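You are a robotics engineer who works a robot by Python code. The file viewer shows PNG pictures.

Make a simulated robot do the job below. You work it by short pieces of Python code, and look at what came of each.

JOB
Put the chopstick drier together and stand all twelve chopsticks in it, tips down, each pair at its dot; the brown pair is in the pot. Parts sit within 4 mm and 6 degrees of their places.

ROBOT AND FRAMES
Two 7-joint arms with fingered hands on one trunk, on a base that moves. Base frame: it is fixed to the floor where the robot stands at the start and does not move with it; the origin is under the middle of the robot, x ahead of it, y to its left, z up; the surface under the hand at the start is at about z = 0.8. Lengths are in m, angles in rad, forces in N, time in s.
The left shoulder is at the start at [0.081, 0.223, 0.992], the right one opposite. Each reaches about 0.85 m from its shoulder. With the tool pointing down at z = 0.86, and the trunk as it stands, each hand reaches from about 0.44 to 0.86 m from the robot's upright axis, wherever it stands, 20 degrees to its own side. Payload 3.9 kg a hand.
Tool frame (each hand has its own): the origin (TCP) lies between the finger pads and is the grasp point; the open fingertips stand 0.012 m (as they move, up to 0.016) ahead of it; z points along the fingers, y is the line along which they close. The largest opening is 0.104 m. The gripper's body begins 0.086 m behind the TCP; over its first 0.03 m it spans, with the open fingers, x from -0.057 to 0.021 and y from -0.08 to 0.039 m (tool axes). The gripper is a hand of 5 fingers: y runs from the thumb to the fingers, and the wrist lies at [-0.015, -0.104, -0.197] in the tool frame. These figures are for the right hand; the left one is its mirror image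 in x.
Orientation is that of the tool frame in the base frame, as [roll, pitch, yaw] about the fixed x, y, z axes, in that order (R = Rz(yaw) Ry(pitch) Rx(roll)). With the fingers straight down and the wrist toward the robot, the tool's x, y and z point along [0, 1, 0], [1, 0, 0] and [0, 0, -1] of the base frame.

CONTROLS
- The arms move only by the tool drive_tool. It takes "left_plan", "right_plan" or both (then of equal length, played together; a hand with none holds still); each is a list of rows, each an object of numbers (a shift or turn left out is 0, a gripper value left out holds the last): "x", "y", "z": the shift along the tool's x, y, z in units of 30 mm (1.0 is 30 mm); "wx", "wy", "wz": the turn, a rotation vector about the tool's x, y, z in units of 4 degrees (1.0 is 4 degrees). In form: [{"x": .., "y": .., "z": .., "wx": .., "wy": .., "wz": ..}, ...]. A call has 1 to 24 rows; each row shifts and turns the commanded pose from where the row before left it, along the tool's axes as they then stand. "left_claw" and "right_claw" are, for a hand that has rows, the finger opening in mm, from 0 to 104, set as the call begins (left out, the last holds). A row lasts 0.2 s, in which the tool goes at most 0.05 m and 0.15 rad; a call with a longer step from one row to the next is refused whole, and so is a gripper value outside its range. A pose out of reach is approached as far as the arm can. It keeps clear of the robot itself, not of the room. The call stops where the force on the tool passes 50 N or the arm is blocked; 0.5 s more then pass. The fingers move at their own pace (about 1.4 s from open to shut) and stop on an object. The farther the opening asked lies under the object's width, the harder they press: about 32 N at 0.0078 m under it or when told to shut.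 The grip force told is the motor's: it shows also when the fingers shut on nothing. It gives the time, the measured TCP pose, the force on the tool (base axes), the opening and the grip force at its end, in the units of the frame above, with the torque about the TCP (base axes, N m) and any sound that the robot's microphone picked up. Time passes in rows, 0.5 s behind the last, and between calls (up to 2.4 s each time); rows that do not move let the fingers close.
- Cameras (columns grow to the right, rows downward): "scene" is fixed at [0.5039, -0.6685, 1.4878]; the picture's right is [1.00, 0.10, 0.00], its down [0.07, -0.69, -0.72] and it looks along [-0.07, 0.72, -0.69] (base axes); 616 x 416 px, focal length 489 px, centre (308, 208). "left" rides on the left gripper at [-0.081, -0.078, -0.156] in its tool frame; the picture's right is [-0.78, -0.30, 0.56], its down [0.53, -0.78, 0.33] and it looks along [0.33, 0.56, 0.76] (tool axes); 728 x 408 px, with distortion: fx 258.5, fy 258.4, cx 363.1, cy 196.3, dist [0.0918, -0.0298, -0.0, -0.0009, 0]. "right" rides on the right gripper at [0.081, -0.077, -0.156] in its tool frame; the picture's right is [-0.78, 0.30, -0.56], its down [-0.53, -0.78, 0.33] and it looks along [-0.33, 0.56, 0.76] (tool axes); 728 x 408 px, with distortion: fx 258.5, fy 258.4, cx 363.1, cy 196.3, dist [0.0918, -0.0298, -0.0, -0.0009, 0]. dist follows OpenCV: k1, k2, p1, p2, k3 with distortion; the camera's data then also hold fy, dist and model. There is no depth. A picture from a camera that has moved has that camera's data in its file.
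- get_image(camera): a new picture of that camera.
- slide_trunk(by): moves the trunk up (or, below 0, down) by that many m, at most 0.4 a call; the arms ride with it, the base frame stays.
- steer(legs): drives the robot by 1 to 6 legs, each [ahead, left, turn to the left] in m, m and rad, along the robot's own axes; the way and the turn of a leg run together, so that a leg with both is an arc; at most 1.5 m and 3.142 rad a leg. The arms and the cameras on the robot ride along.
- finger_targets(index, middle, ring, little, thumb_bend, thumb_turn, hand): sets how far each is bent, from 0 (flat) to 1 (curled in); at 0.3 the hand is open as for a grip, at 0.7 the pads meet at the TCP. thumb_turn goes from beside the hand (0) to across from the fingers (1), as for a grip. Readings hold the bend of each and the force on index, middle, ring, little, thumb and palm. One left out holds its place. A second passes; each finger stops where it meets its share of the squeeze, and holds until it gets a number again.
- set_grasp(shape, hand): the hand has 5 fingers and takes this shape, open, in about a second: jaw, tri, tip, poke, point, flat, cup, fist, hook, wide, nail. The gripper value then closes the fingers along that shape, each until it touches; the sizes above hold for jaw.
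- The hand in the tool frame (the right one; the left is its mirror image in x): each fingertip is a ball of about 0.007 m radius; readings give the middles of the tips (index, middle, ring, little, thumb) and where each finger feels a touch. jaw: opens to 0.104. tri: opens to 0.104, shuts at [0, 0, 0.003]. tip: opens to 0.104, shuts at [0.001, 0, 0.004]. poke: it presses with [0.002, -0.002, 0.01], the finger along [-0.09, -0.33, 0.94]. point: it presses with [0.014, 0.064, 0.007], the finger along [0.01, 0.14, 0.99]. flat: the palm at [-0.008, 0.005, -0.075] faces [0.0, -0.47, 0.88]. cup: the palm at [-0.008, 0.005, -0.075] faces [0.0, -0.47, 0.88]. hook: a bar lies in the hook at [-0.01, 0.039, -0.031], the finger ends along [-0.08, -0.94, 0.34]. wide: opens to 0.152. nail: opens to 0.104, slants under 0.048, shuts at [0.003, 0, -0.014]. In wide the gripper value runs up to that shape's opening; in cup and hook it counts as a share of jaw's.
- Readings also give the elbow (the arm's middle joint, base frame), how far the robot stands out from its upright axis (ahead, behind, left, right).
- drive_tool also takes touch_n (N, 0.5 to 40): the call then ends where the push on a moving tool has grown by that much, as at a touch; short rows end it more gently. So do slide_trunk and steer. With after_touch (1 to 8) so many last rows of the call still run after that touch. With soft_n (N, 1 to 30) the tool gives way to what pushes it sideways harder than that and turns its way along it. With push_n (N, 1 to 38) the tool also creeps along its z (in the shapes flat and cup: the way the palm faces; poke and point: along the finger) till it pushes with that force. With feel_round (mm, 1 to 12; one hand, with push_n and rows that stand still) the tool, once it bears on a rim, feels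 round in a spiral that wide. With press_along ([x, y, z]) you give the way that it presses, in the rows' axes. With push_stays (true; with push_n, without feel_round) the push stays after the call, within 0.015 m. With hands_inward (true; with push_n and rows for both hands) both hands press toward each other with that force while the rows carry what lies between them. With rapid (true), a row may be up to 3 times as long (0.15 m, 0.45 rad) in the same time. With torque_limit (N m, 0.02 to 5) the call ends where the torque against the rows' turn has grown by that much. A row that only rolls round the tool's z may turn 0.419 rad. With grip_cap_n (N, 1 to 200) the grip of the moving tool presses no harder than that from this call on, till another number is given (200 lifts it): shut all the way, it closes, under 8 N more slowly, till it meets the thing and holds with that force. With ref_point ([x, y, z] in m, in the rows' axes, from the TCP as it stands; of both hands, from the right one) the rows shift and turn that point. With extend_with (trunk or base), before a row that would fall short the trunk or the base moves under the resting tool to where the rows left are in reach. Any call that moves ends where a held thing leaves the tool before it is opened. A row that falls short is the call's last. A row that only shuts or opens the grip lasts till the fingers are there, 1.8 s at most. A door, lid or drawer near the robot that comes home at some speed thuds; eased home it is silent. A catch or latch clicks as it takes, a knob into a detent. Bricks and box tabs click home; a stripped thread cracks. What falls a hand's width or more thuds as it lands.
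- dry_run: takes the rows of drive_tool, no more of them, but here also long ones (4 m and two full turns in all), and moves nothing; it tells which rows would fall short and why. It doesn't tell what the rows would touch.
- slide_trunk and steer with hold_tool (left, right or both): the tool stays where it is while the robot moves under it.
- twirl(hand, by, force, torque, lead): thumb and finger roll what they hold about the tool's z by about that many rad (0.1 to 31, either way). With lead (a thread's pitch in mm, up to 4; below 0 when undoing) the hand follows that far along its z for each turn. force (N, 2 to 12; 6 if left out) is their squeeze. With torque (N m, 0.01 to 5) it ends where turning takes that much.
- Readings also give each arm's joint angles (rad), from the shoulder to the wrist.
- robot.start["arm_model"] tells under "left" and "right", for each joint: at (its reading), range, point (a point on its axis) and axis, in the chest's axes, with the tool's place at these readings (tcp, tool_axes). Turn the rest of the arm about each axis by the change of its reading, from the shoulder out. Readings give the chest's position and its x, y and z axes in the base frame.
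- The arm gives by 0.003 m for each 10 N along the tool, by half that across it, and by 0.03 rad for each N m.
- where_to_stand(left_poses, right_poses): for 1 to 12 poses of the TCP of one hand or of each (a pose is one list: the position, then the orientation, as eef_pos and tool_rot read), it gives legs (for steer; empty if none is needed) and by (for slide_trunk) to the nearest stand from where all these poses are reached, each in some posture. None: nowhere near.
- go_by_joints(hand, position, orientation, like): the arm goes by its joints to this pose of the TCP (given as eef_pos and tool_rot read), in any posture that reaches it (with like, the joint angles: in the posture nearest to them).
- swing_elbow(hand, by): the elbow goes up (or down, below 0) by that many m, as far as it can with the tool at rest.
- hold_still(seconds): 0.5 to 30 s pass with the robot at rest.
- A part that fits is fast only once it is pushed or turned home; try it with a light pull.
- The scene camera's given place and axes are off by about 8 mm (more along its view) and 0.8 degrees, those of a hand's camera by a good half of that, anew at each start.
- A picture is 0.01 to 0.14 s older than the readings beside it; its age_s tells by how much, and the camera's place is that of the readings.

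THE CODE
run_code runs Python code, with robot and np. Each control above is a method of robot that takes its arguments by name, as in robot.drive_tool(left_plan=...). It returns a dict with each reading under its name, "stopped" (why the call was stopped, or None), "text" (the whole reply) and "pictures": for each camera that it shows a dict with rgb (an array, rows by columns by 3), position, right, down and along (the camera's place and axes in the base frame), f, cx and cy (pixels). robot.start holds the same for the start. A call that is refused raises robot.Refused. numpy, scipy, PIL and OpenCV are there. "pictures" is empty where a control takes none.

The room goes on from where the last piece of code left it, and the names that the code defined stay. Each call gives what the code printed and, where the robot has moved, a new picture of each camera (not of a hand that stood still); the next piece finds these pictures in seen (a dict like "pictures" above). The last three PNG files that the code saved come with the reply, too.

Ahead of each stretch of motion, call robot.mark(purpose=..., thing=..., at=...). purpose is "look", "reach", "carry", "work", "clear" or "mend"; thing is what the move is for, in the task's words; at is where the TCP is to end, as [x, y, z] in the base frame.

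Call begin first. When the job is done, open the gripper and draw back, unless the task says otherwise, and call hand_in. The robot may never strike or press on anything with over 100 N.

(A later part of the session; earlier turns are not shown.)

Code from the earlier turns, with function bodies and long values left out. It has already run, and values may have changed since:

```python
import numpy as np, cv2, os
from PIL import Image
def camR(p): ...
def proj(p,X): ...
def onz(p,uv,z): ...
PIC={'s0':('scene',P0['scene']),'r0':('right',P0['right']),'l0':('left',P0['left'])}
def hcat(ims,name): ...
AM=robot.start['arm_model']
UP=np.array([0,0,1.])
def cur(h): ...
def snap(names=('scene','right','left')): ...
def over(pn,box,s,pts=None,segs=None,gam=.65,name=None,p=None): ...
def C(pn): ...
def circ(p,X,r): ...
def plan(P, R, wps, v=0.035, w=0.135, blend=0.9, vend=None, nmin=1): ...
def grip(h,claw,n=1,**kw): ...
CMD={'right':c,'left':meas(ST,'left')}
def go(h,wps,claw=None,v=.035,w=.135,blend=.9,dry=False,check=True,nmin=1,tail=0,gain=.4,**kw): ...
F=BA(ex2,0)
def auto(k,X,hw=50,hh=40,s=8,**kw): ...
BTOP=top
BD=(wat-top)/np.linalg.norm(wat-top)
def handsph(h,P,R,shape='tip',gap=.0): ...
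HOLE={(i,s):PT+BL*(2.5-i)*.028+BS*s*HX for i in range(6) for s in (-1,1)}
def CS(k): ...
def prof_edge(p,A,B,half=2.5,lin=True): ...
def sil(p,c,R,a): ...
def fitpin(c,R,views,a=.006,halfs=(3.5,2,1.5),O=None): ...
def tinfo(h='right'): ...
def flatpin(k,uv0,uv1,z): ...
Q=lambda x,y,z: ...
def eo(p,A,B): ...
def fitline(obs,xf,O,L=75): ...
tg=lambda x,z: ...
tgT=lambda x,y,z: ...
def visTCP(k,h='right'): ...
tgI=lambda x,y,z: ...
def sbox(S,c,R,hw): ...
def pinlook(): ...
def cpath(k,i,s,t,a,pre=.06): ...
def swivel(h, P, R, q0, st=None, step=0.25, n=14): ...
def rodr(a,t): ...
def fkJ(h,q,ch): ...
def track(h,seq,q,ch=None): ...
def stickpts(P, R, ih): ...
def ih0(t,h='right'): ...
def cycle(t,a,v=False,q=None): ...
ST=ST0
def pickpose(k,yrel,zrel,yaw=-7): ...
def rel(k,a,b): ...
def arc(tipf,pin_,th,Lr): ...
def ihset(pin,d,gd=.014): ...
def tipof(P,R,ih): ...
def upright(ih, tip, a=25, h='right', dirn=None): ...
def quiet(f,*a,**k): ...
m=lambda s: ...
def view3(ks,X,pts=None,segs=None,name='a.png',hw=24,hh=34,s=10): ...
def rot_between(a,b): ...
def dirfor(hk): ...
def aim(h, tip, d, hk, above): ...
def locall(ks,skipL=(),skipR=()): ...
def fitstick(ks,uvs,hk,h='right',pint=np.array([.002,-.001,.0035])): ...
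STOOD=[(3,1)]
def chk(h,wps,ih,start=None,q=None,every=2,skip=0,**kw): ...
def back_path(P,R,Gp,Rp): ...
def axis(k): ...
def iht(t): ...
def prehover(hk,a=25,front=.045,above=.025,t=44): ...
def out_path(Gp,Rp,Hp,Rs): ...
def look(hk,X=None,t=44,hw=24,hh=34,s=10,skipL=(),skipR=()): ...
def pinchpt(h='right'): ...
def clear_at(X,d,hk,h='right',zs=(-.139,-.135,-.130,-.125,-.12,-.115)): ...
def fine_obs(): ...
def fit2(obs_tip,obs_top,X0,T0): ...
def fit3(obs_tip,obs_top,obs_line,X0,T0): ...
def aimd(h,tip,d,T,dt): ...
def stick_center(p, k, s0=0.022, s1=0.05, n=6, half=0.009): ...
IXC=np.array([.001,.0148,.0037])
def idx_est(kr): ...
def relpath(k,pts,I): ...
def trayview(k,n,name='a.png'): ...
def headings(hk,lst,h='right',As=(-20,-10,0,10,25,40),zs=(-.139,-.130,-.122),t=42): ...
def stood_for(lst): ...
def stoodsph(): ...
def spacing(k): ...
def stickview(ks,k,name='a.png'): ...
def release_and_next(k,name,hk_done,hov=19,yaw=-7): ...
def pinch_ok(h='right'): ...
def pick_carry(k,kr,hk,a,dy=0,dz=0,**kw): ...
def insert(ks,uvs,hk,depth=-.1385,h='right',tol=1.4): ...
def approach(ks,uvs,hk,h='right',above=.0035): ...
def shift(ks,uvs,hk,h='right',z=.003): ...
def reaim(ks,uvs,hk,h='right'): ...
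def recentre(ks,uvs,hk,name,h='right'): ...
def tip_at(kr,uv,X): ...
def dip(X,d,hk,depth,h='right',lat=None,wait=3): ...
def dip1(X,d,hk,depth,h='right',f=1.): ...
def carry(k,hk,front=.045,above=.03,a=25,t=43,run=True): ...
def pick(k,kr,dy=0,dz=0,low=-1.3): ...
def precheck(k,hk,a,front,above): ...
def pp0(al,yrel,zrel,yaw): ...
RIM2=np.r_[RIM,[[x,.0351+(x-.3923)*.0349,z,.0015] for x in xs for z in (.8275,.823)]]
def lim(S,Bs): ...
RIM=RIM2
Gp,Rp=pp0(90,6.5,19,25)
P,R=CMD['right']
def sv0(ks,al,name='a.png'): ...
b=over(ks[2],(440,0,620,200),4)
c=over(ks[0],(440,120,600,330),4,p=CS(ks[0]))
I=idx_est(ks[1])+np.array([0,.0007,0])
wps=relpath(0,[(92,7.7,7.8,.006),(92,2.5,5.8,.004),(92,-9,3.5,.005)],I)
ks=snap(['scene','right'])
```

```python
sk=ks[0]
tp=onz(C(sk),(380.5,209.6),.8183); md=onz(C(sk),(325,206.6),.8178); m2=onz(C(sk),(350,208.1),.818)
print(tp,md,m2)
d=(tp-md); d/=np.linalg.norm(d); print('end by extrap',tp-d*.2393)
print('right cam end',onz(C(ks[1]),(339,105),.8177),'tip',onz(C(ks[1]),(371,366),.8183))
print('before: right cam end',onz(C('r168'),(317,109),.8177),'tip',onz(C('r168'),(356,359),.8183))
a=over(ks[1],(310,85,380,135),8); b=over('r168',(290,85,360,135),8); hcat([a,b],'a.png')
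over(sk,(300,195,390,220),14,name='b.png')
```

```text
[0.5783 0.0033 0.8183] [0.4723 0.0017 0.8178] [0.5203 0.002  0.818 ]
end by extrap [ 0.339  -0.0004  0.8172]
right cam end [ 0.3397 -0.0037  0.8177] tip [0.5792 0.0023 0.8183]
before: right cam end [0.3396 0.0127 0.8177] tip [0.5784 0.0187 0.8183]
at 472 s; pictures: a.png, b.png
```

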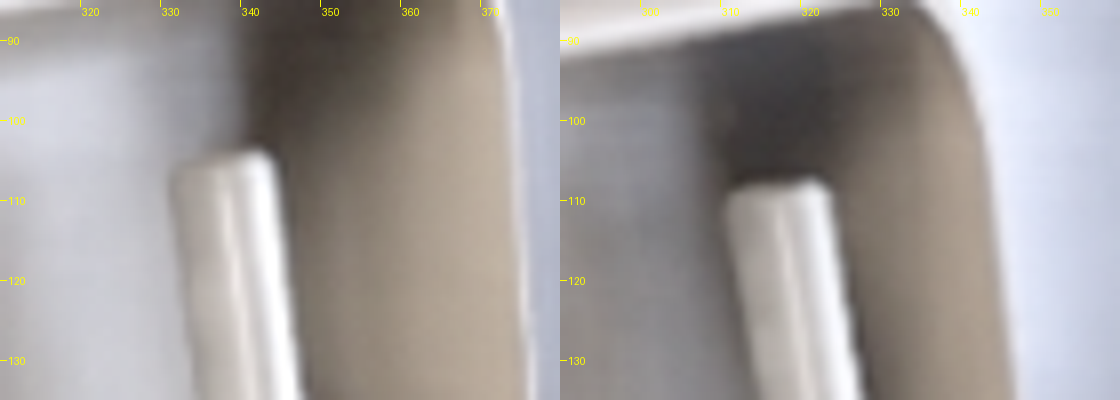

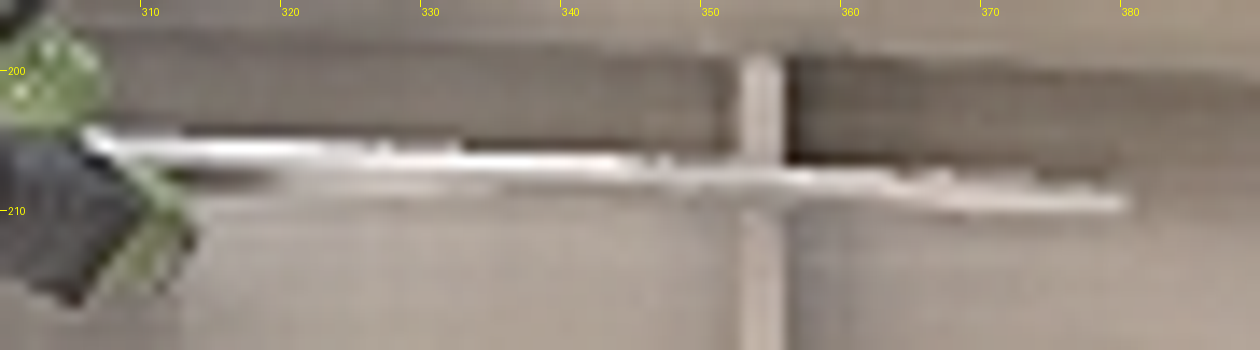

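```python
F['end0']=np.array([.3390,-.0038,.8177]); F['tip0']=np.array([.5783,.0033,.8184])
I=idx_est(ks[1]); P,R=CMD['right']; off=(P+R@IXC)-I; print('off',off*1e3)
def W0(al,y,z,yaw,v): 
    p,r=pp0(al,y,z,yaw); return (p+off,r,v)
wps=[W0(88,10.5,9.5,24,.006),W0(50,9.5,10,8,.02),W0(17,9,9,-7,.016),W0(15,5,7,-7,.004),W0(15,6.1,-1.3,-7,.004)]
seq=plan(P,R,wps,.035,.135,.35)
A,B=axis(0); d=(B-A)/np.linalg.norm(B-A); M=np.array([d,np.cross(UP,d),UP])
for Pi,Ri in seq: print((M@(Pi-off+Ri@IXC-A)*1e3).round(1),(M@(Pi-off+Ri@np.array([-.0002,-.015,.0028])-A)*1e3).round(1),lim(handsph('right',Pi-off,Ri,gap=.015),RIM))
go('right',wps,blend=.35,dry=True)
print(precheck(0,(4,-1),40,.045,.03))
headings((4,-1),STOOD,As=(10,25,35,40,50),zs=(-.130,-.125,-.122,-.118))
```

```text
off [ 0.2234  0.0322 -0.2975]
[90.3  9.9  6.5] [103.  -17.1   7.9] (14.5, 21, [0.412, 0.036])
[82.3 10.4  9.5] [ 93.6 -17.2  11. ] (14.3, 21, [0.404, 0.036])
[64.9 10.   9.8] [ 72.6 -18.8  11.3] (13.0, 21, [0.388, 0.035])
[48.1  9.5  9.9] [ 52.2 -20.   11.4] (11.9, 21, [0.371, 0.034])
[34.2  9.4  9.5] [ 35.  -20.4  11. ] (10.6, 22, [0.354, 0.034])
[20.5  9.1  9.1] [ 18.1 -20.6  10.5] (8.9, 22, [0.34, 0.033])
[15.8  6.6  7.8] [ 12.5 -23.    9.3] (5.4, 11, [0.327, -0.036])
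[15.   5.3  5.1] [ 11.7 -24.4   6.6] (2.9, 11, [0.327, -0.039])
[15.   5.8  1.3] [ 11.7 -23.9   2.7] (0.7, 12, [0.327, -0.043])
[15.   6.1 -1.3] [ 11.7 -23.5   0.2] (-1.8, 12, [0.327, -0.043])
DRY 10 rows: every row is in reach
[(38, -0.05, 52, 55), (38, 0.09, 33, 29), (42, -0.05, 44, 45), (42, 0.09, 24, 33), (47, -0.05, 29, 35), (47, 0.09, 20, 28)]
20
(4, -1) 10 [-3.4, -0.8, 1.4, 4.8]
(4, -1) 25 [-2.6, 1.3, 3.2, 6.2]
(4, -1) 35 [-1.3, 3.1, 4.9, 7.7]
(4, -1) 40 [-0.1, 3.9, 6.0, 8.6]
(4, -1) 50 [2.7, 4.7, 6.3, 8.9]
at 472 s; pictures: scene
```

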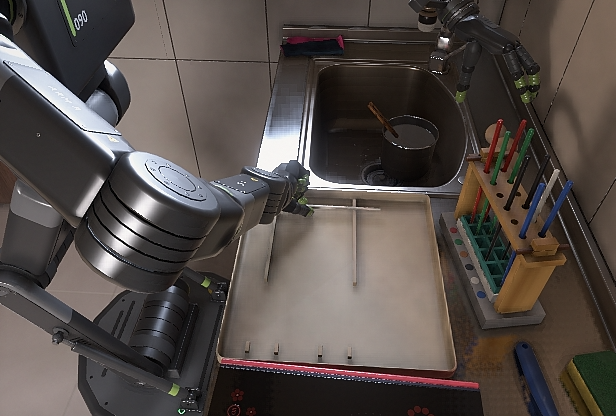

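```python
wps=[W0(88,10.5,9.5,24,.006),W0(50,9.5,10,8,.02),W0(17,9,9,-7,.016),W0(15.5,5,7,-7,.004),W0(15.5,6.1,-1.3,-7,.004)]
robot.mark(purpose='reach',thing='white chopstick',at=wps[-1][0].tolist())
go('right',wps,blend=.35)
ks=snap(['scene','right']); sv0(ks,16)
```

```text
t 474.5 rows 10 stopped:  | at [ 0.3513 -0.0101  0.8185] err mm [-0.3  1.7 -0.2] deg [ 0.1   0.34 -0.06] F [-0.2, 0.4, -0.2] open 0.0145 ff [0.1, 0.0, 0.0, 0.0, 0.0, 0.0] q [ 0.98  0.52 -2.12  2.11 -0.35 -1.03  0.64] elbow [0.308, -0.3707, 1.0946]
kept ['s160', 'r170']
s160 (234, 168, 294, 240) 10
r170 (313, 193, 413, 283) 8
index (along,left,up): vis [13.6  5.6 -1.5] read [15.4  6.8 -1.6] cmd [15.5  5.8 -1.5]
at 475 s; pictures: scene, right, a.png
```

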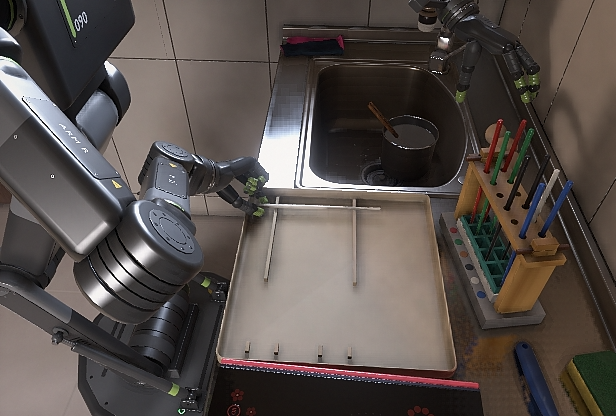

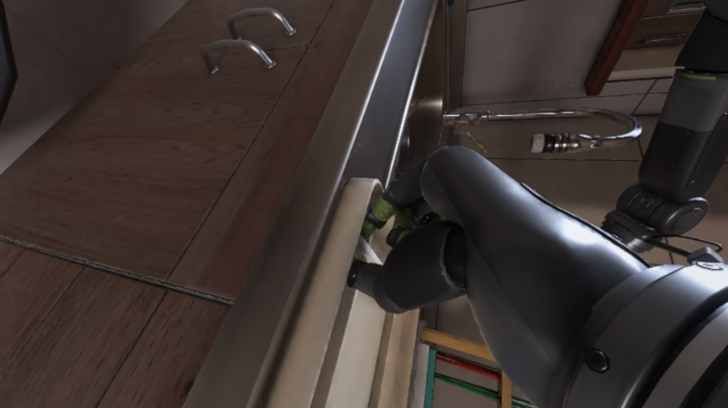

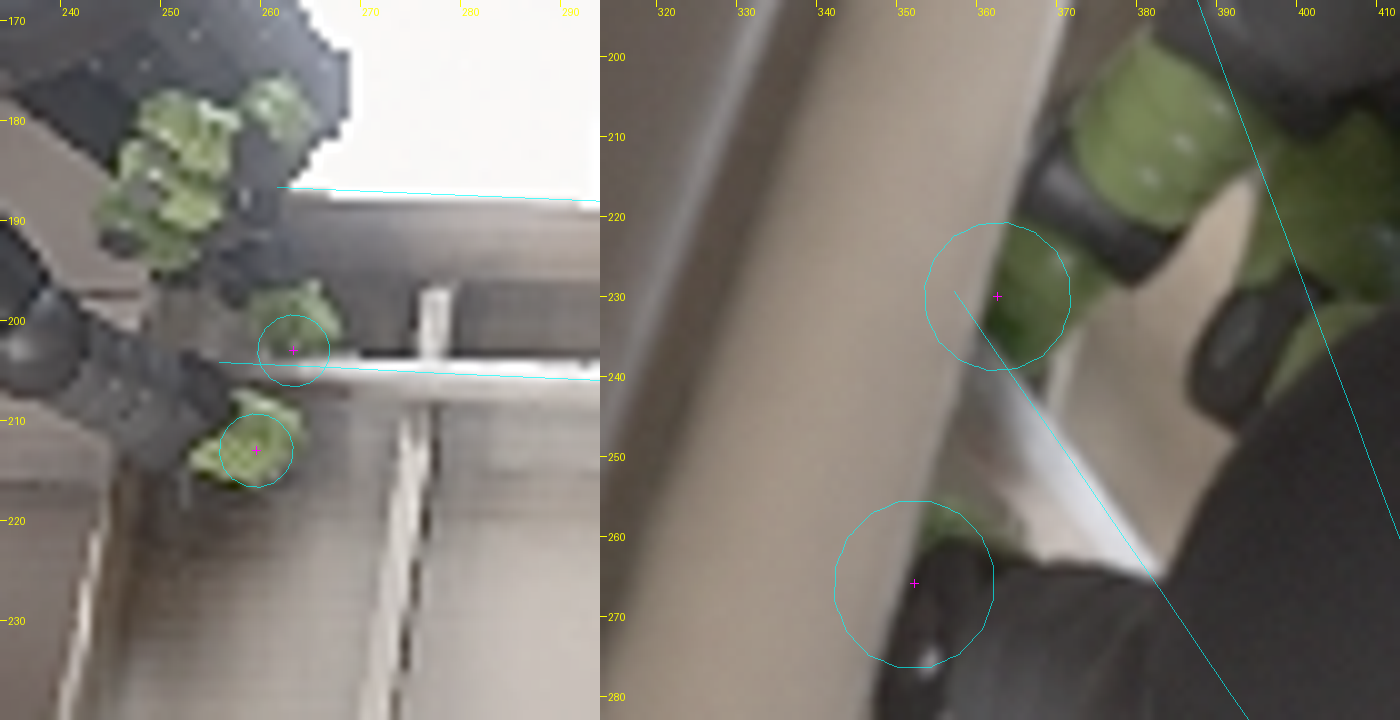

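```python
grip('right',0,n=2,grip_cap_n=10); tinfo()
assert pinch_ok()
hk=(4,-1)
ks=carry(0,hk,a=40,t=42,front=.045,above=.03)
```

```text
t 476.6 stopped: None open 0.0017 grip 9.9 ff [9.4, 0.0, 0.0, 0.1, 9.7, 0.0] F [0.2, 0.8, 0.3] 
  tips [[0.0034, 0.0057, 0.0042], [-0.0094, -0.0022, -0.0584], [0.0001, -0.0103, 0.0027]] {'right_touch': [[0.002, 0.0017, 0.0039], None, None, None, [0.0009, -0.0032, 0.0028]]}
t 476.6 open 0.0017 ff [9.4, 0.0, 0.0, 0.1, 9.7, 0.0] F [0.2, 0.8, 0.3] tips [[3.4, 5.7, 4.2], [0.1, -10.3, 2.7]] dist 16.4 world [[0.3522, -0.0037, 0.8128], [0.3523, -0.0198, 0.816]]
  touch 0 [0.002, 0.0017, 0.0039] from ball (world mm) [ 0.5 -4.1  1.1]
  touch 4 [0.0009, -0.0032, 0.0028] from ball (world mm) [ 0.1  7.1 -0.6]
0 [ 0.352 -0.011  0.824] tip [ 0.577 -0.035  0.811] [ 0.99  0.53 -2.11  2.11 -0.34 -1.02  0.64] el [ 0.31 -0.37  1.1 ] e 0.000
20 [ 0.708 -0.165  1.222] tip [ 0.71  -0.161  0.995] [ 1.45  0.72 -1.16  1.62  0.8  -1.15  1.86] el [ 0.33 -0.43  1.25] e 0.000
rows 21 maxstep 0.12 err 0.000 {'hand-tray': -0.017, 'hand-hob': 0.255, 'hand-drier': 0.218, 'hand-tenL': 0.2, 'hand-tenR': 0.222, 'hand-other': 0.187, 'hand-stood': 0.153, 'st-tray': -0.016, 'st-hob': 0.17, 'st-drier': 0.041, 'st-tenL': 0.121, 'st-tenR': 0.054, 'st-other': 0.202, 'st-wall': 0.21, 'st-stood': 0.043}
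t 481.5 rows 21 stopped:  | at [ 0.7084 -0.1635  1.2229] err mm [0.4 1.6 0.7] deg [-0.14 -0.12 -0.07] F [-0.3, -0.4, -0.5] open 0.0019 ff [9.7, 0.0, 0.0, 0.0, 9.7, 0.0] q [ 1.44  0.72 -1.14  1.64  0.78 -1.17  1.86] elbow [0.3244, -0.4243, 1.2405]
kept ['s161', 'r171', 'l111']
t 481.5 open 0.0019 ff [9.7, 0.0, 0.0, 0.0, 9.7, 0.0] F [-0.3, -0.4, -0.5] tips [[2.8, 6.9, 3.7], [1.9, -10.3, 2.7]] dist 17.3 world [[0.7167, -0.1642, 1.2226], [0.7024, -0.1545, 1.2224]]
  touch 0 [0.0034, 0.0019, 0.0036] from ball (world mm) [-3.7  3.4  0.4]
  touch 4 [0.0024, -0.0052, 0.0034] from ball (world mm) [ 4.5 -2.5 -0. ]
r171 8 pose fix [ 0.4  0.6 -0.4 -2.4 -0.6 -1.4] res 3.2
l111 6 pose fix [-0.7 -0.4 -1.9 -1.9 -3.  -0.7] res 1.1
s161 (460, 168, 520, 248)
r171 (361, 287, 421, 367)
l111 (573, 30, 633, 110)
at 481 s; pictures: scene, right, a.png
```

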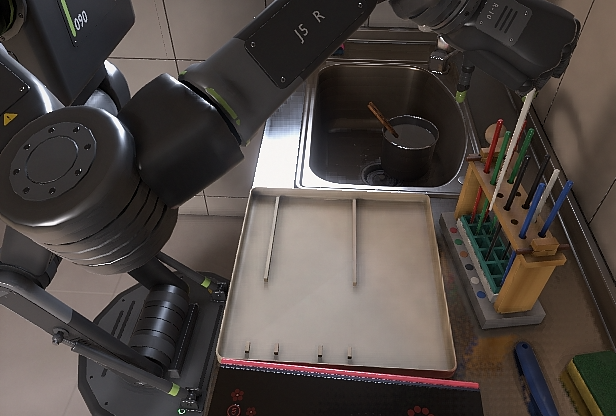

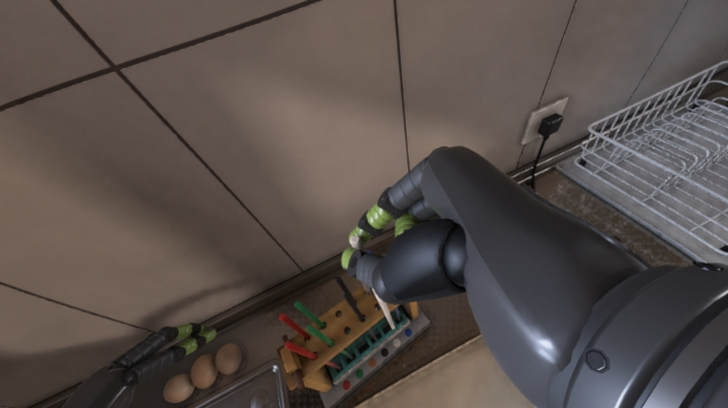

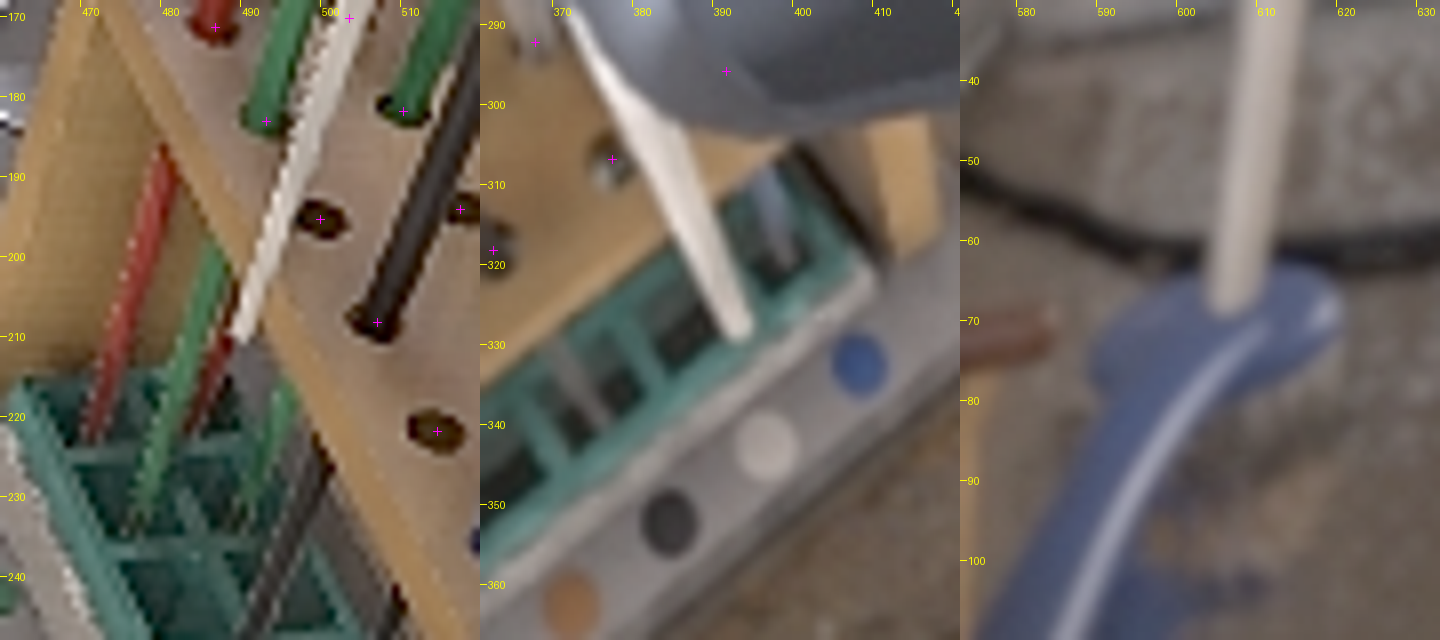

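```python
uvs=[(490,210.6),(393.1,328.4),(607.1,69.1)]
X,d,L=fitstick(ks,uvs,hk,pint=pinchpt())
ks=approach(ks,uvs,hk)
```

```text
tip [-45.7  -1.2  30.4] res [-0.1 -0.5  0.5 -0.3  0.   0.2] pin [-46.9   1.8 259.9] L 0.2295 in hand [-0.745 -0.002  0.667] t 41.8
tip [-45.7  -1.2  30.4] res [-0.1 -0.5  0.5 -0.3  0.   0.2] pin [-46.9   1.8 259.9] L 0.2295 in hand [-0.745 -0.002  0.667] t 41.8
t 484.0 rows 7 stopped:  | at [ 0.7507 -0.1559  1.1957] err mm [-1.4  1.5  0.2] deg [ 0.22 -0.18  0.01] F [-0.1, -0.4, 0.0] open 0.0019 ff [9.8, 0.0, 0.0, 0.1, 9.8, 0.0] q [ 1.41  0.63 -1.16  1.45  0.75 -1.04  1.83] elbow [0.3453, -0.4015, 1.2334]
kept ['s162', 'r172', 'l112']
t 484.0 open 0.0019 ff [9.8, 0.0, 0.0, 0.1, 9.8, 0.0] F [-0.1, -0.4, 0.0] tips [[2.8, 6.9, 3.7], [1.9, -10.3, 2.7]] dist 17.3 world [[0.759, -0.1566, 1.1954], [0.7447, -0.1469, 1.1953]]
  touch 0 [0.0034, 0.0018, 0.0046] from ball (world mm) [-3.3  4.  -0.2]
  touch 4 [0.0019, -0.0035, 0.0026] from ball (world mm) [ 5.3 -4.3  0.1]
r172 6 pose fix [-0.  -0.5  0.4 -1.2 -0.9 -1.5] res 4.2
l112 6 pose fix [-1.2  0.2 -1.6 -1.9 -2.6 -0.7] res 1.6
s162 (501, 202, 529, 238)
r172 (380, 308, 408, 344)
l112 (530, 85, 558, 121)
at 484 s; pictures: scene, right, a.png
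```

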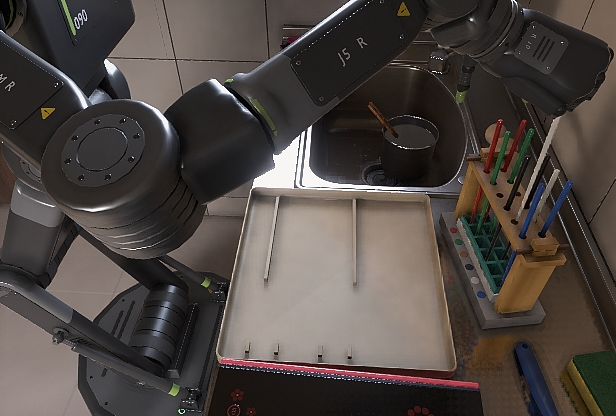

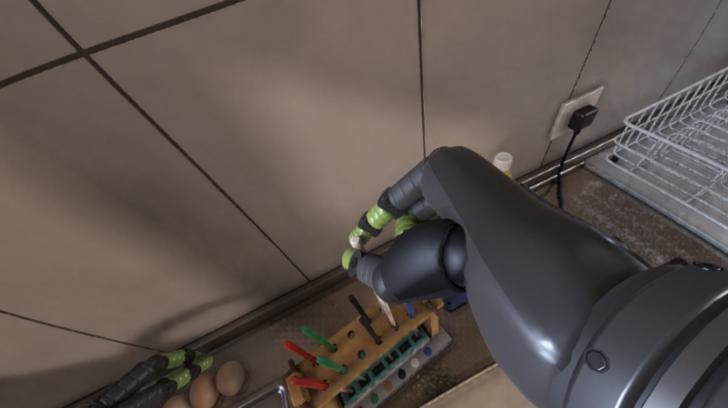

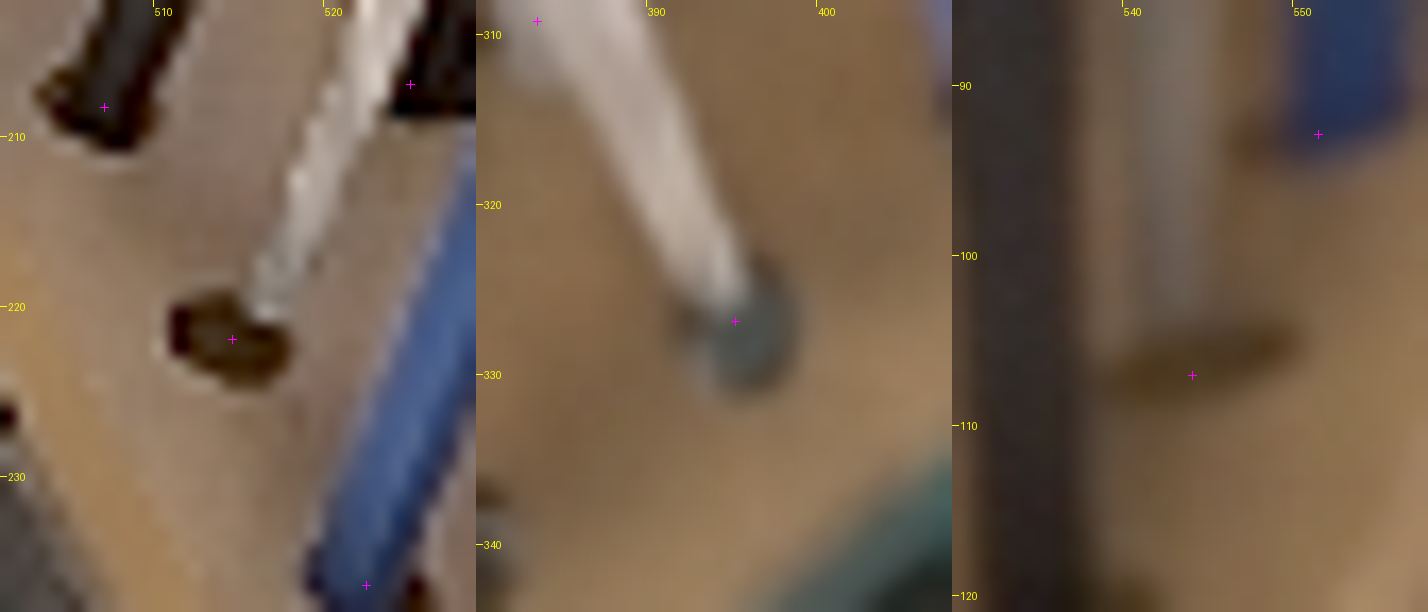

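```python
uvs=[(516.5,220.5),(394.3,324.7),(542.5,104.8)]
X,d,L=fitstick(ks,uvs,hk,pint=pinchpt()); clear_at(X,d,hk)
assert np.linalg.norm((X-HOLE[hk])[:2])<.004
ks=dip1(X,d,hk,-.121,f=.85)
```

```text
tip [ 1.7 -0.3  3. ] res [-0.   0.1  0.1  0.3 -0.3 -0.2] pin [ -2.6   1.8 231.5] L 0.2286 in hand [-0.747  0.014  0.665] t 41.7
{-0.139: -4.9, -0.135: -3.8, -0.13: -1.2, -0.125: 2.4, -0.12: 5.2, -0.115: 8.8}
t 485.4 rows 4 stopped:  | at [ 0.7484 -0.1559  1.1852] err mm [-1.6  1.   0.6] deg [ 0.06 -0.2   0.1 ] F [0.1, 1.2, -0.5] open 0.0019 ff [9.8, 0.1, 0.0, 0.1, 9.7, 0.0] q [ 1.39  0.64 -1.16  1.46  0.73 -1.03  1.84] elbow [0.3423, -0.4031, 1.225]
t 487.7 rows 9 stopped:  | at [ 0.7527 -0.1575  1.0726] err mm [-0.6  0.7  1. ] deg [-0.31 -0.16  0.04] F [-0.3, 0.1, 0.5] open 0.0019 ff [9.9, 0.0, 0.0, 0.0, 9.9, 0.0] q [ 1.2   0.63 -1.2   1.42  0.56 -0.87  1.93] elbow [0.3306, -0.4009, 1.1731]
kept ['s163', 'r173', 'l113']
t 487.7 open 0.0019 ff [9.9, 0.0, 0.0, 0.0, 9.9, 0.0] F [-0.3, 0.1, 0.5] tips [[2.8, 6.9, 3.7], [1.9, -10.3, 2.7]] dist 17.3 world [[0.761, -0.1582, 1.0722], [0.7467, -0.1485, 1.0723]]
  touch 0 [0.0027, 0.0031, 0.0036] from ball (world mm) [-3.1  2.3 -0. ]
  touch 4 [0.0021, -0.0047, 0.0042] from ball (world mm) [ 5.2 -2.5 -0.9]
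at 488 s; pictures: scene, right, a.png
```

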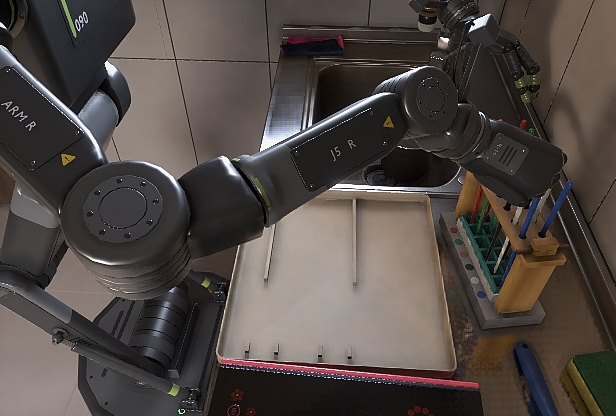

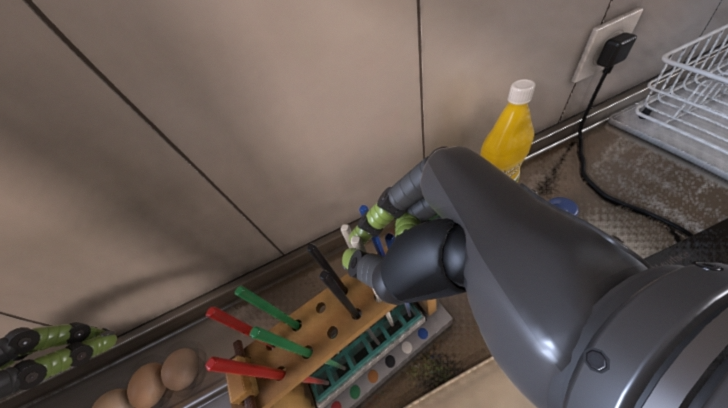

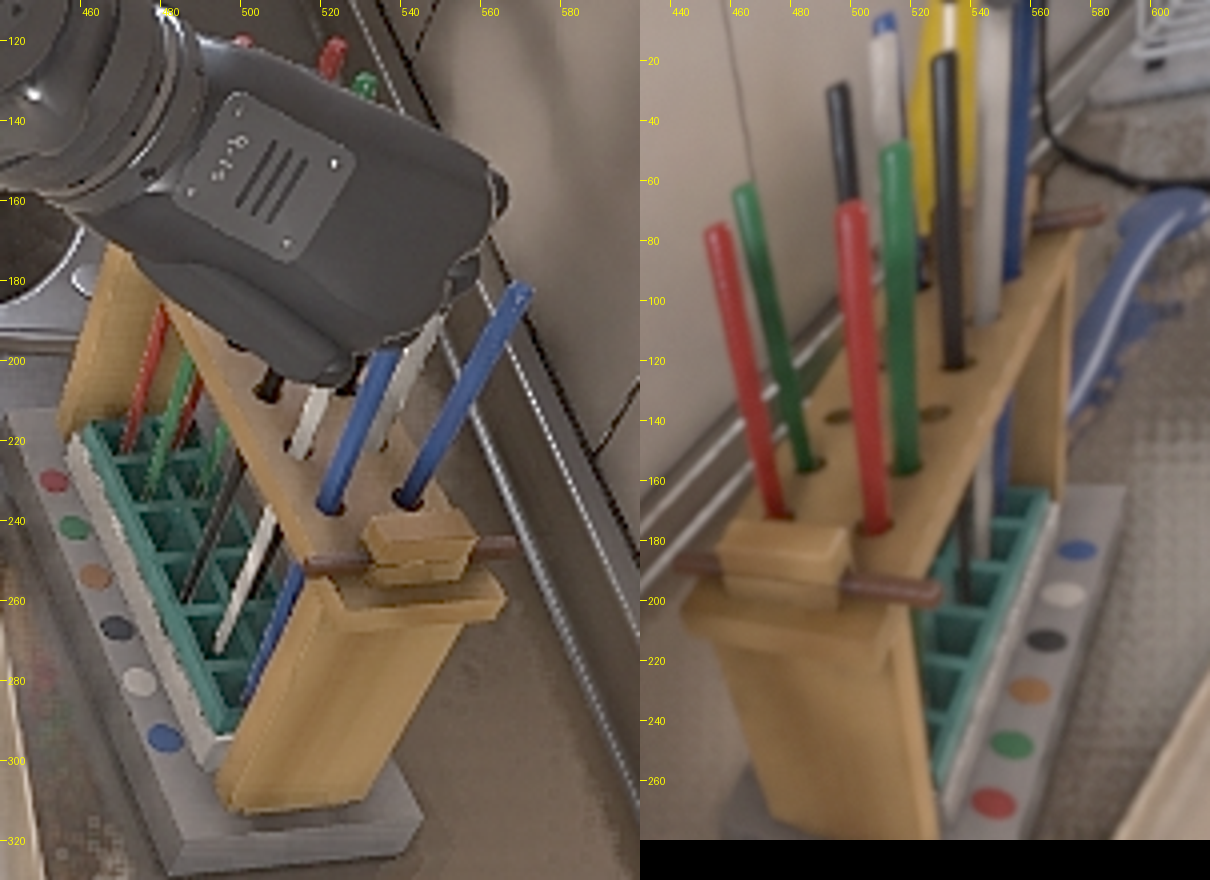

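```python
p=dict(C('s161')); acc=np.mean([PIC[k][1]['rgb'].astype(float) for k in ('s158','s159','s160','s161')],0); p['rgb']=acc.astype(np.uint8)
print(BTOP,BD)
over('s161',(290,20,490,200),6,p=p,name='a.png',pts=dict(t=BTOP,b=BTOP+BD*.2395))
over('s161',(360,92,410,142),20,p=p,name='b.png',pts=dict(t=BTOP))
for uv in [(311,180),(311,120),(316,68),(380,63),(440,66),(455,110),(468,160),(455,185),(380,187)]: print(uv,onz(p,uv,.804).round(3))
print(AM['left']['range'], ST['left_joint angles'], cur('left'))
```

```text
[0.5572 0.4366 0.7735] [ 0.6985 -0.2723 -0.6617]
(311, 180) [0.437 0.091 0.804]
(311, 120) [0.417 0.304 0.804]
(316, 68) [0.409 0.549 0.804]
(380, 63) [0.583 0.594 0.804]
(440, 66) [0.747 0.593 0.804]
(455, 110) [0.764 0.38  0.804]
(468, 160) [0.77  0.188 0.804]
(455, 185) [0.733 0.104 0.804]
(380, 187) [0.579 0.083 0.804]
[[-1.15192, 2.96706], [-0.40143, 2.56563], [-2.56563, 2.56563], [0.03491, 2.51327], [-2.86234, 2.86234], [-2.00713, 2.00713], [-3.00197, 3.00197]] [1.107, 0.38, -0.895, 0.911, 1.475, -0.728, -0.358] (array([0.7542, 0.1013, 1.0143]), array([[ 0.5634,  0.8085,  0.1697],
       [ 0.7912, -0.469 , -0.3924],
       [-0.2377,  0.3554, -0.904 ]]))
at 488 s; pictures: a.png, b.png
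```

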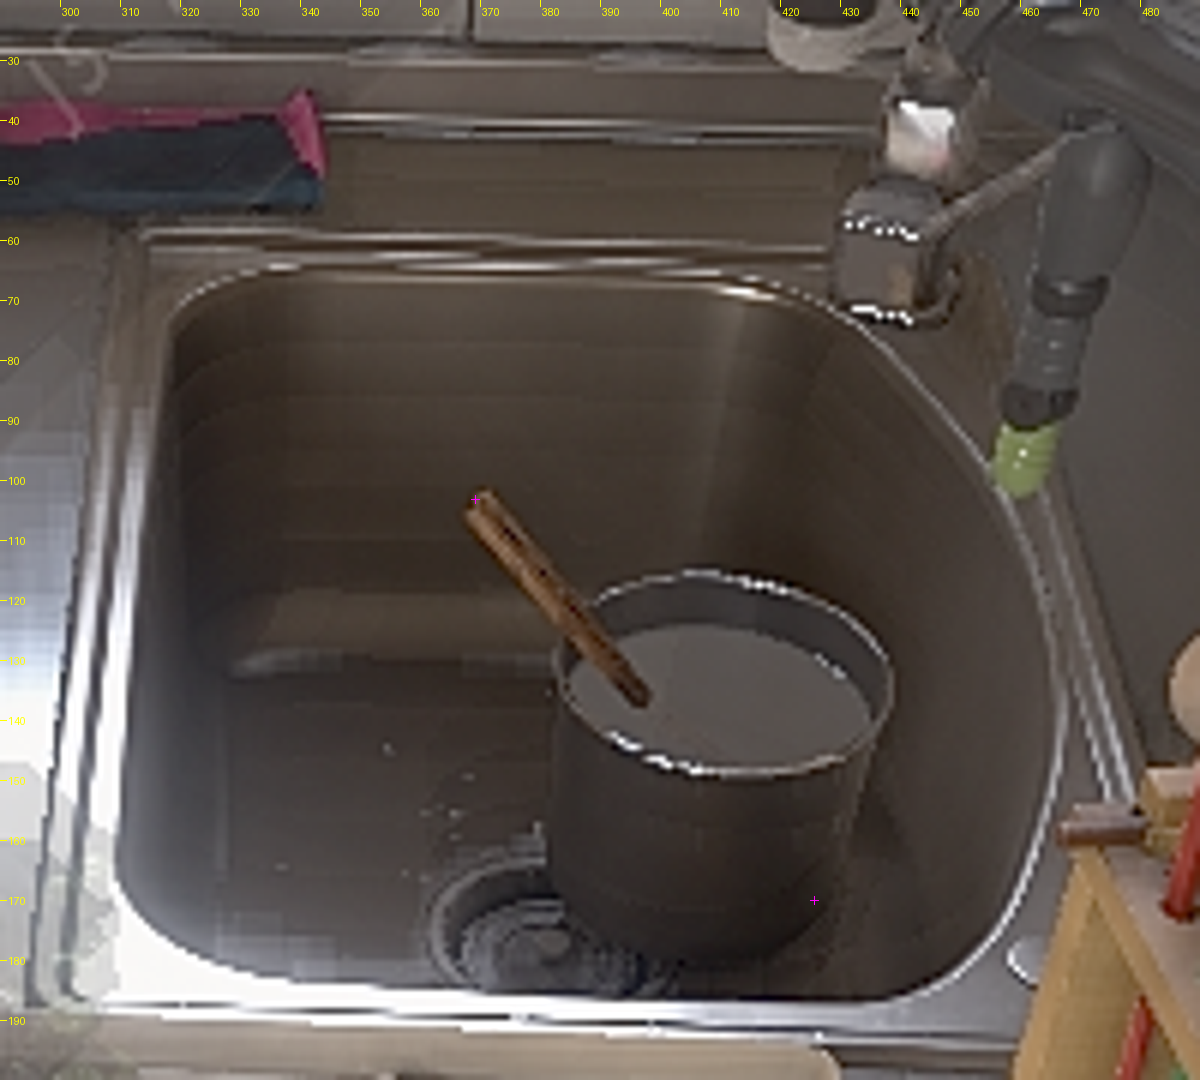

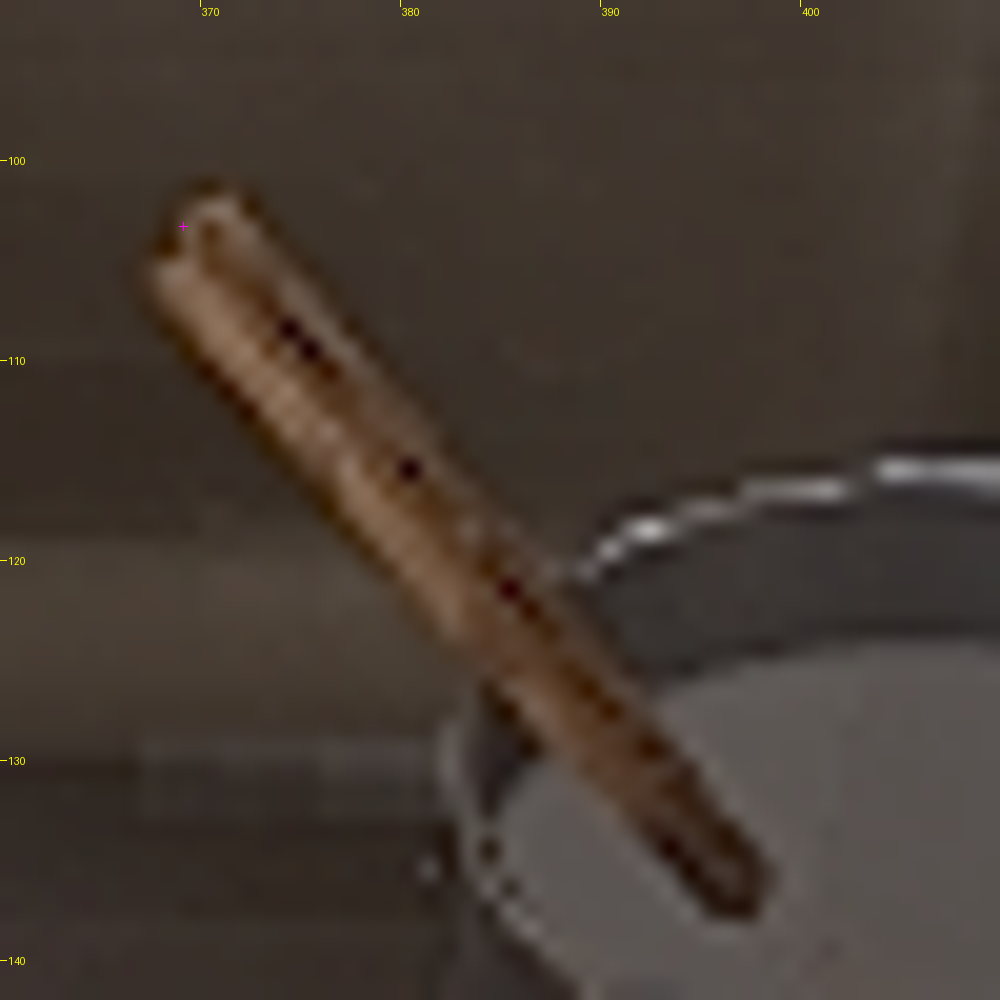

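```python
cand=[]
for k in PIC:
    if k[0]=='s': continue
    p=C(k); c=(BTOP-p['position'])@camR(p)
    if c[2]<.05: continue
    if np.hypot(c[0],c[1])/c[2]>1.5: continue
    u,v=proj(p,BTOP)[0]
    if 5<u<723 and 5<v<403: cand.append((k,round(float(np.linalg.norm(c)),2),int(u),int(v),(p['position']).round(2).tolist()))
cand.sort(key=lambda x:x[1]); 
for c in cand[:40]: print(c)
ims=[auto(c[0],BTOP+BD*.03,25,25,6)[0] for c in cand[:16]]
W=Image.new('RGB',(300*4,300*4))
for i,im in enumerate(ims): W.paste(im,((i%4)*300,(i//4)*300))
W.save('a.png')
```

```text
('l0', 0.61, 302, 294, [0.38, 0.04, 1.2])
('r41', 0.63, 332, 7, [0.49, -0.12, 1.06])
('r42', 0.63, 337, 14, [0.51, -0.13, 1.06])
('r44', 0.63, 335, 8, [0.53, -0.12, 1.06])
('r45', 0.63, 338, 16, [0.51, -0.13, 1.06])
('r46', 0.63, 338, 16, [0.51, -0.13, 1.06])
('r168', 0.63, 405, 182, [0.32, -0.13, 0.91])
('r43', 0.64, 338, 16, [0.52, -0.13, 1.06])
('r47', 0.64, 343, 29, [0.52, -0.13, 1.07])
('r48', 0.64, 345, 31, [0.53, -0.13, 1.07])
('r49', 0.64, 342, 24, [0.55, -0.13, 1.07])
('r50', 0.64, 335, 9, [0.58, -0.12, 1.07])
('r51', 0.64, 340, 19, [0.56, -0.13, 1.07])
('r52', 0.64, 337, 14, [0.57, -0.13, 1.07])
('r162', 0.64, 413, 96, [0.18, -0.07, 0.9])
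('r169', 0.64, 413, 179, [0.33, -0.15, 0.89])
('r170', 0.64, 422, 94, [0.18, -0.07, 0.89])
('r163', 0.65, 422, 92, [0.18, -0.08, 0.88])
('r157', 0.66, 415, 89, [0.19, -0.1, 0.91])
('r158', 0.66, 424, 87, [0.18, -0.1, 0.89])
('r151', 0.68, 416, 84, [0.19, -0.11, 0.91])
('r152', 0.68, 425, 81, [0.18, -0.12, 0.89])
('l2', 0.69, 344, 320, [0.43, 0.04, 1.32])
('l3', 0.69, 344, 321, [0.43, 0.04, 1.32])
('l4', 0.69, 344, 321, [0.43, 0.04, 1.32])
('l5', 0.69, 344, 320, [0.43, 0.04, 1.32])
('l6', 0.69, 344, 321, [0.44, 0.04, 1.32])
('l7', 0.69, 344, 321, [0.43, 0.04, 1.32])
('l8', 0.69, 344, 320, [0.43, 0.04, 1.32])
('r135', 0.69, 418, 77, [0.19, -0.13, 0.9])
('r136', 0.69, 425, 76, [0.19, -0.14, 0.89])
('l1', 0.7, 338, 294, [0.38, 0.04, 1.32])
('r123', 0.71, 419, 74, [0.19, -0.16, 0.9])
('r124', 0.71, 426, 72, [0.19, -0.16, 0.89])
('r114', 0.72, 420, 67, [0.19, -0.17, 0.91])
('l9', 0.73, 356, 319, [0.43, 0.04, 1.37])
('l10', 0.73, 356, 320, [0.44, 0.04, 1.37])
('l11', 0.73, 356, 320, [0.43, 0.04, 1.37])
('l12', 0.73, 356, 320, [0.43, 0.04, 1.37])
('l13', 0.73, 356, 320, [0.44, 0.04, 1.37])
l0 (285, 258, 335, 308) 6
r41 (302, 0, 352, 50) 6
r42 (306, 5, 356, 55) 6
r44 (304, 1, 354, 51) 6
r45 (307, 8, 357, 58) 6
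r46 (307, 8, 357, 58) 6
r168 (371, 166, 421, 216) 6
r43 (307, 8, 357, 58) 6
r47 (313, 20, 363, 70) 6
r48 (315, 22, 365, 72) 6
r49 (311, 15, 361, 65) 6
r50 (305, 2, 355, 52) 6
r51 (310, 11, 360, 61) 6
r52 (307, 6, 357, 56) 6
r162 (380, 81, 430, 131) 6
r169 (379, 163, 429, 213) 6
at 488 s; pictures: a.png
```

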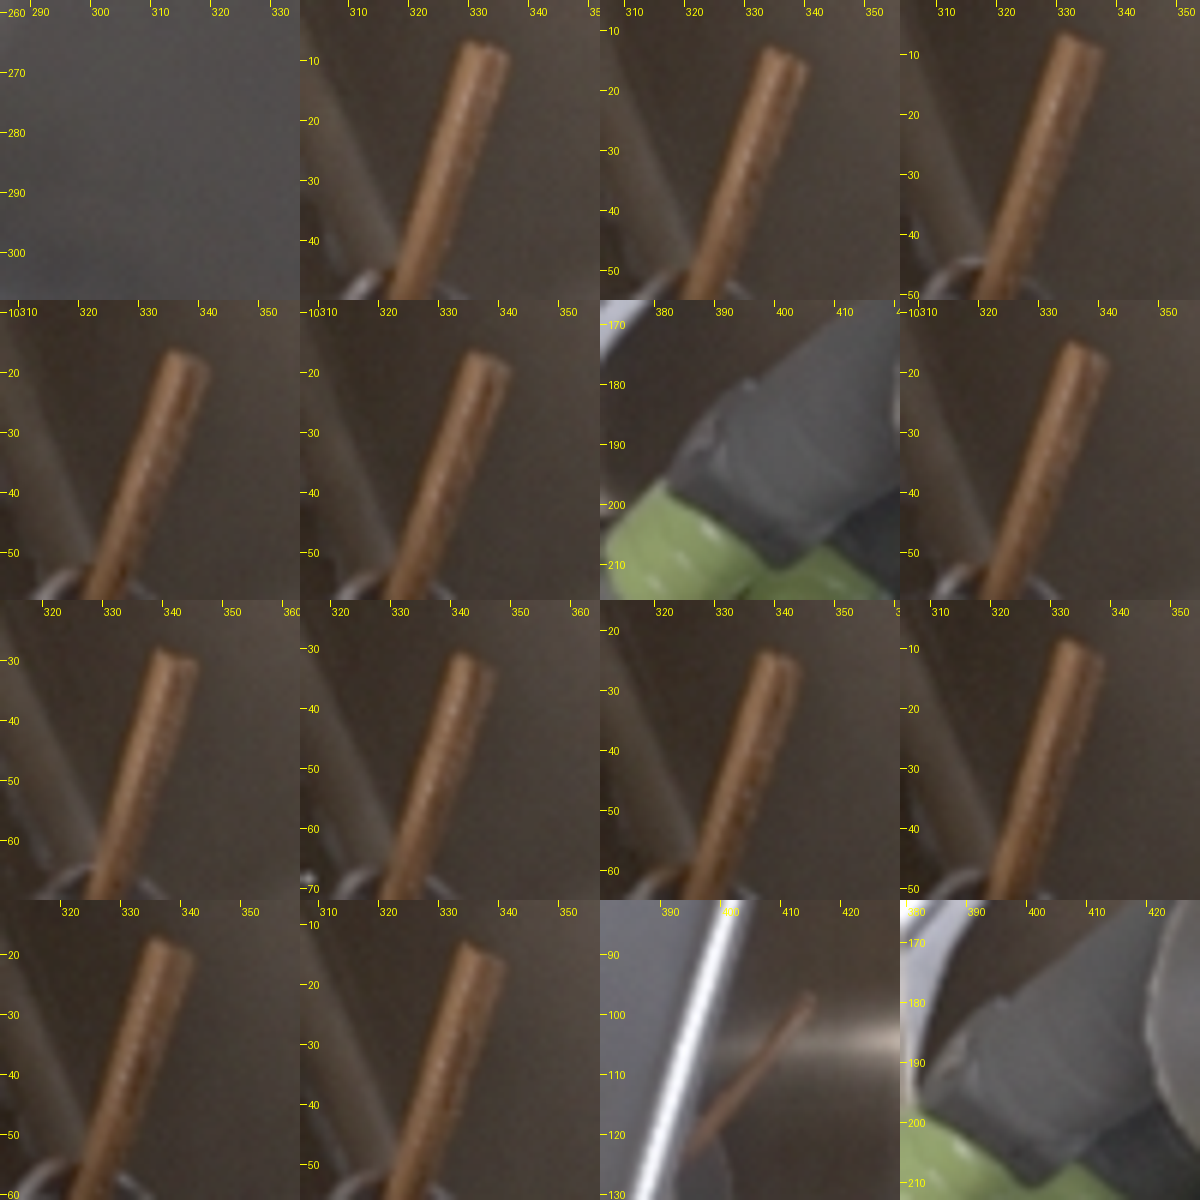

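```python
sel=['l1','l3','l9','l12','r45','r162']
ims=[auto(k,BTOP+BD*.03,20,20,10,pts=dict(t=BTOP))[0] for k in sel]
W=Image.new('RGB',(400*3,400*2))
for i,im in enumerate(ims): W.paste(im,((i%3)*400,(i//3)*400))
W.save('a.png')
nB=UP-BD*(UP@BD); nB/=np.linalg.norm(nB); eB=np.cross(BD,nB); print(nB,eB)
for k in sel+['s161']:
    p=C(k); a=proj(p,BTOP)[0]; t=proj(p,BTOP+BD*.001)[0]-a; t/=np.linalg.norm(t); m=np.array([-t[1],t[0]])
    print(k,'px per mm across: e %.3f n %.3f'%((proj(p,BTOP+eB*.001)[0]-a)@m,(proj(p,BTOP+nB*.001)[0]-a)@m))
```

```text
l1 (323, 265, 363, 305) 10
l3 (329, 290, 369, 330) 10
l9 (341, 289, 381, 329) 10
l12 (341, 290, 381, 330) 10
r45 (312, 13, 352, 53) 10
r162 (385, 86, 425, 126) 10
[ 0.6166 -0.2403  0.7497] [-0.3632 -0.9317  0.    ]
l1 px per mm across: e 0.270 n -0.301
l3 px per mm across: e 0.310 n -0.301
l9 px per mm across: e 0.306 n -0.271
l12 px per mm across: e 0.305 n -0.272
r45 px per mm across: e 0.280 n -0.466
r162 px per mm across: e -0.009 n -0.446
s161 px per mm across: e 0.233 n -0.320
at 488 s; pictures: a.png
```

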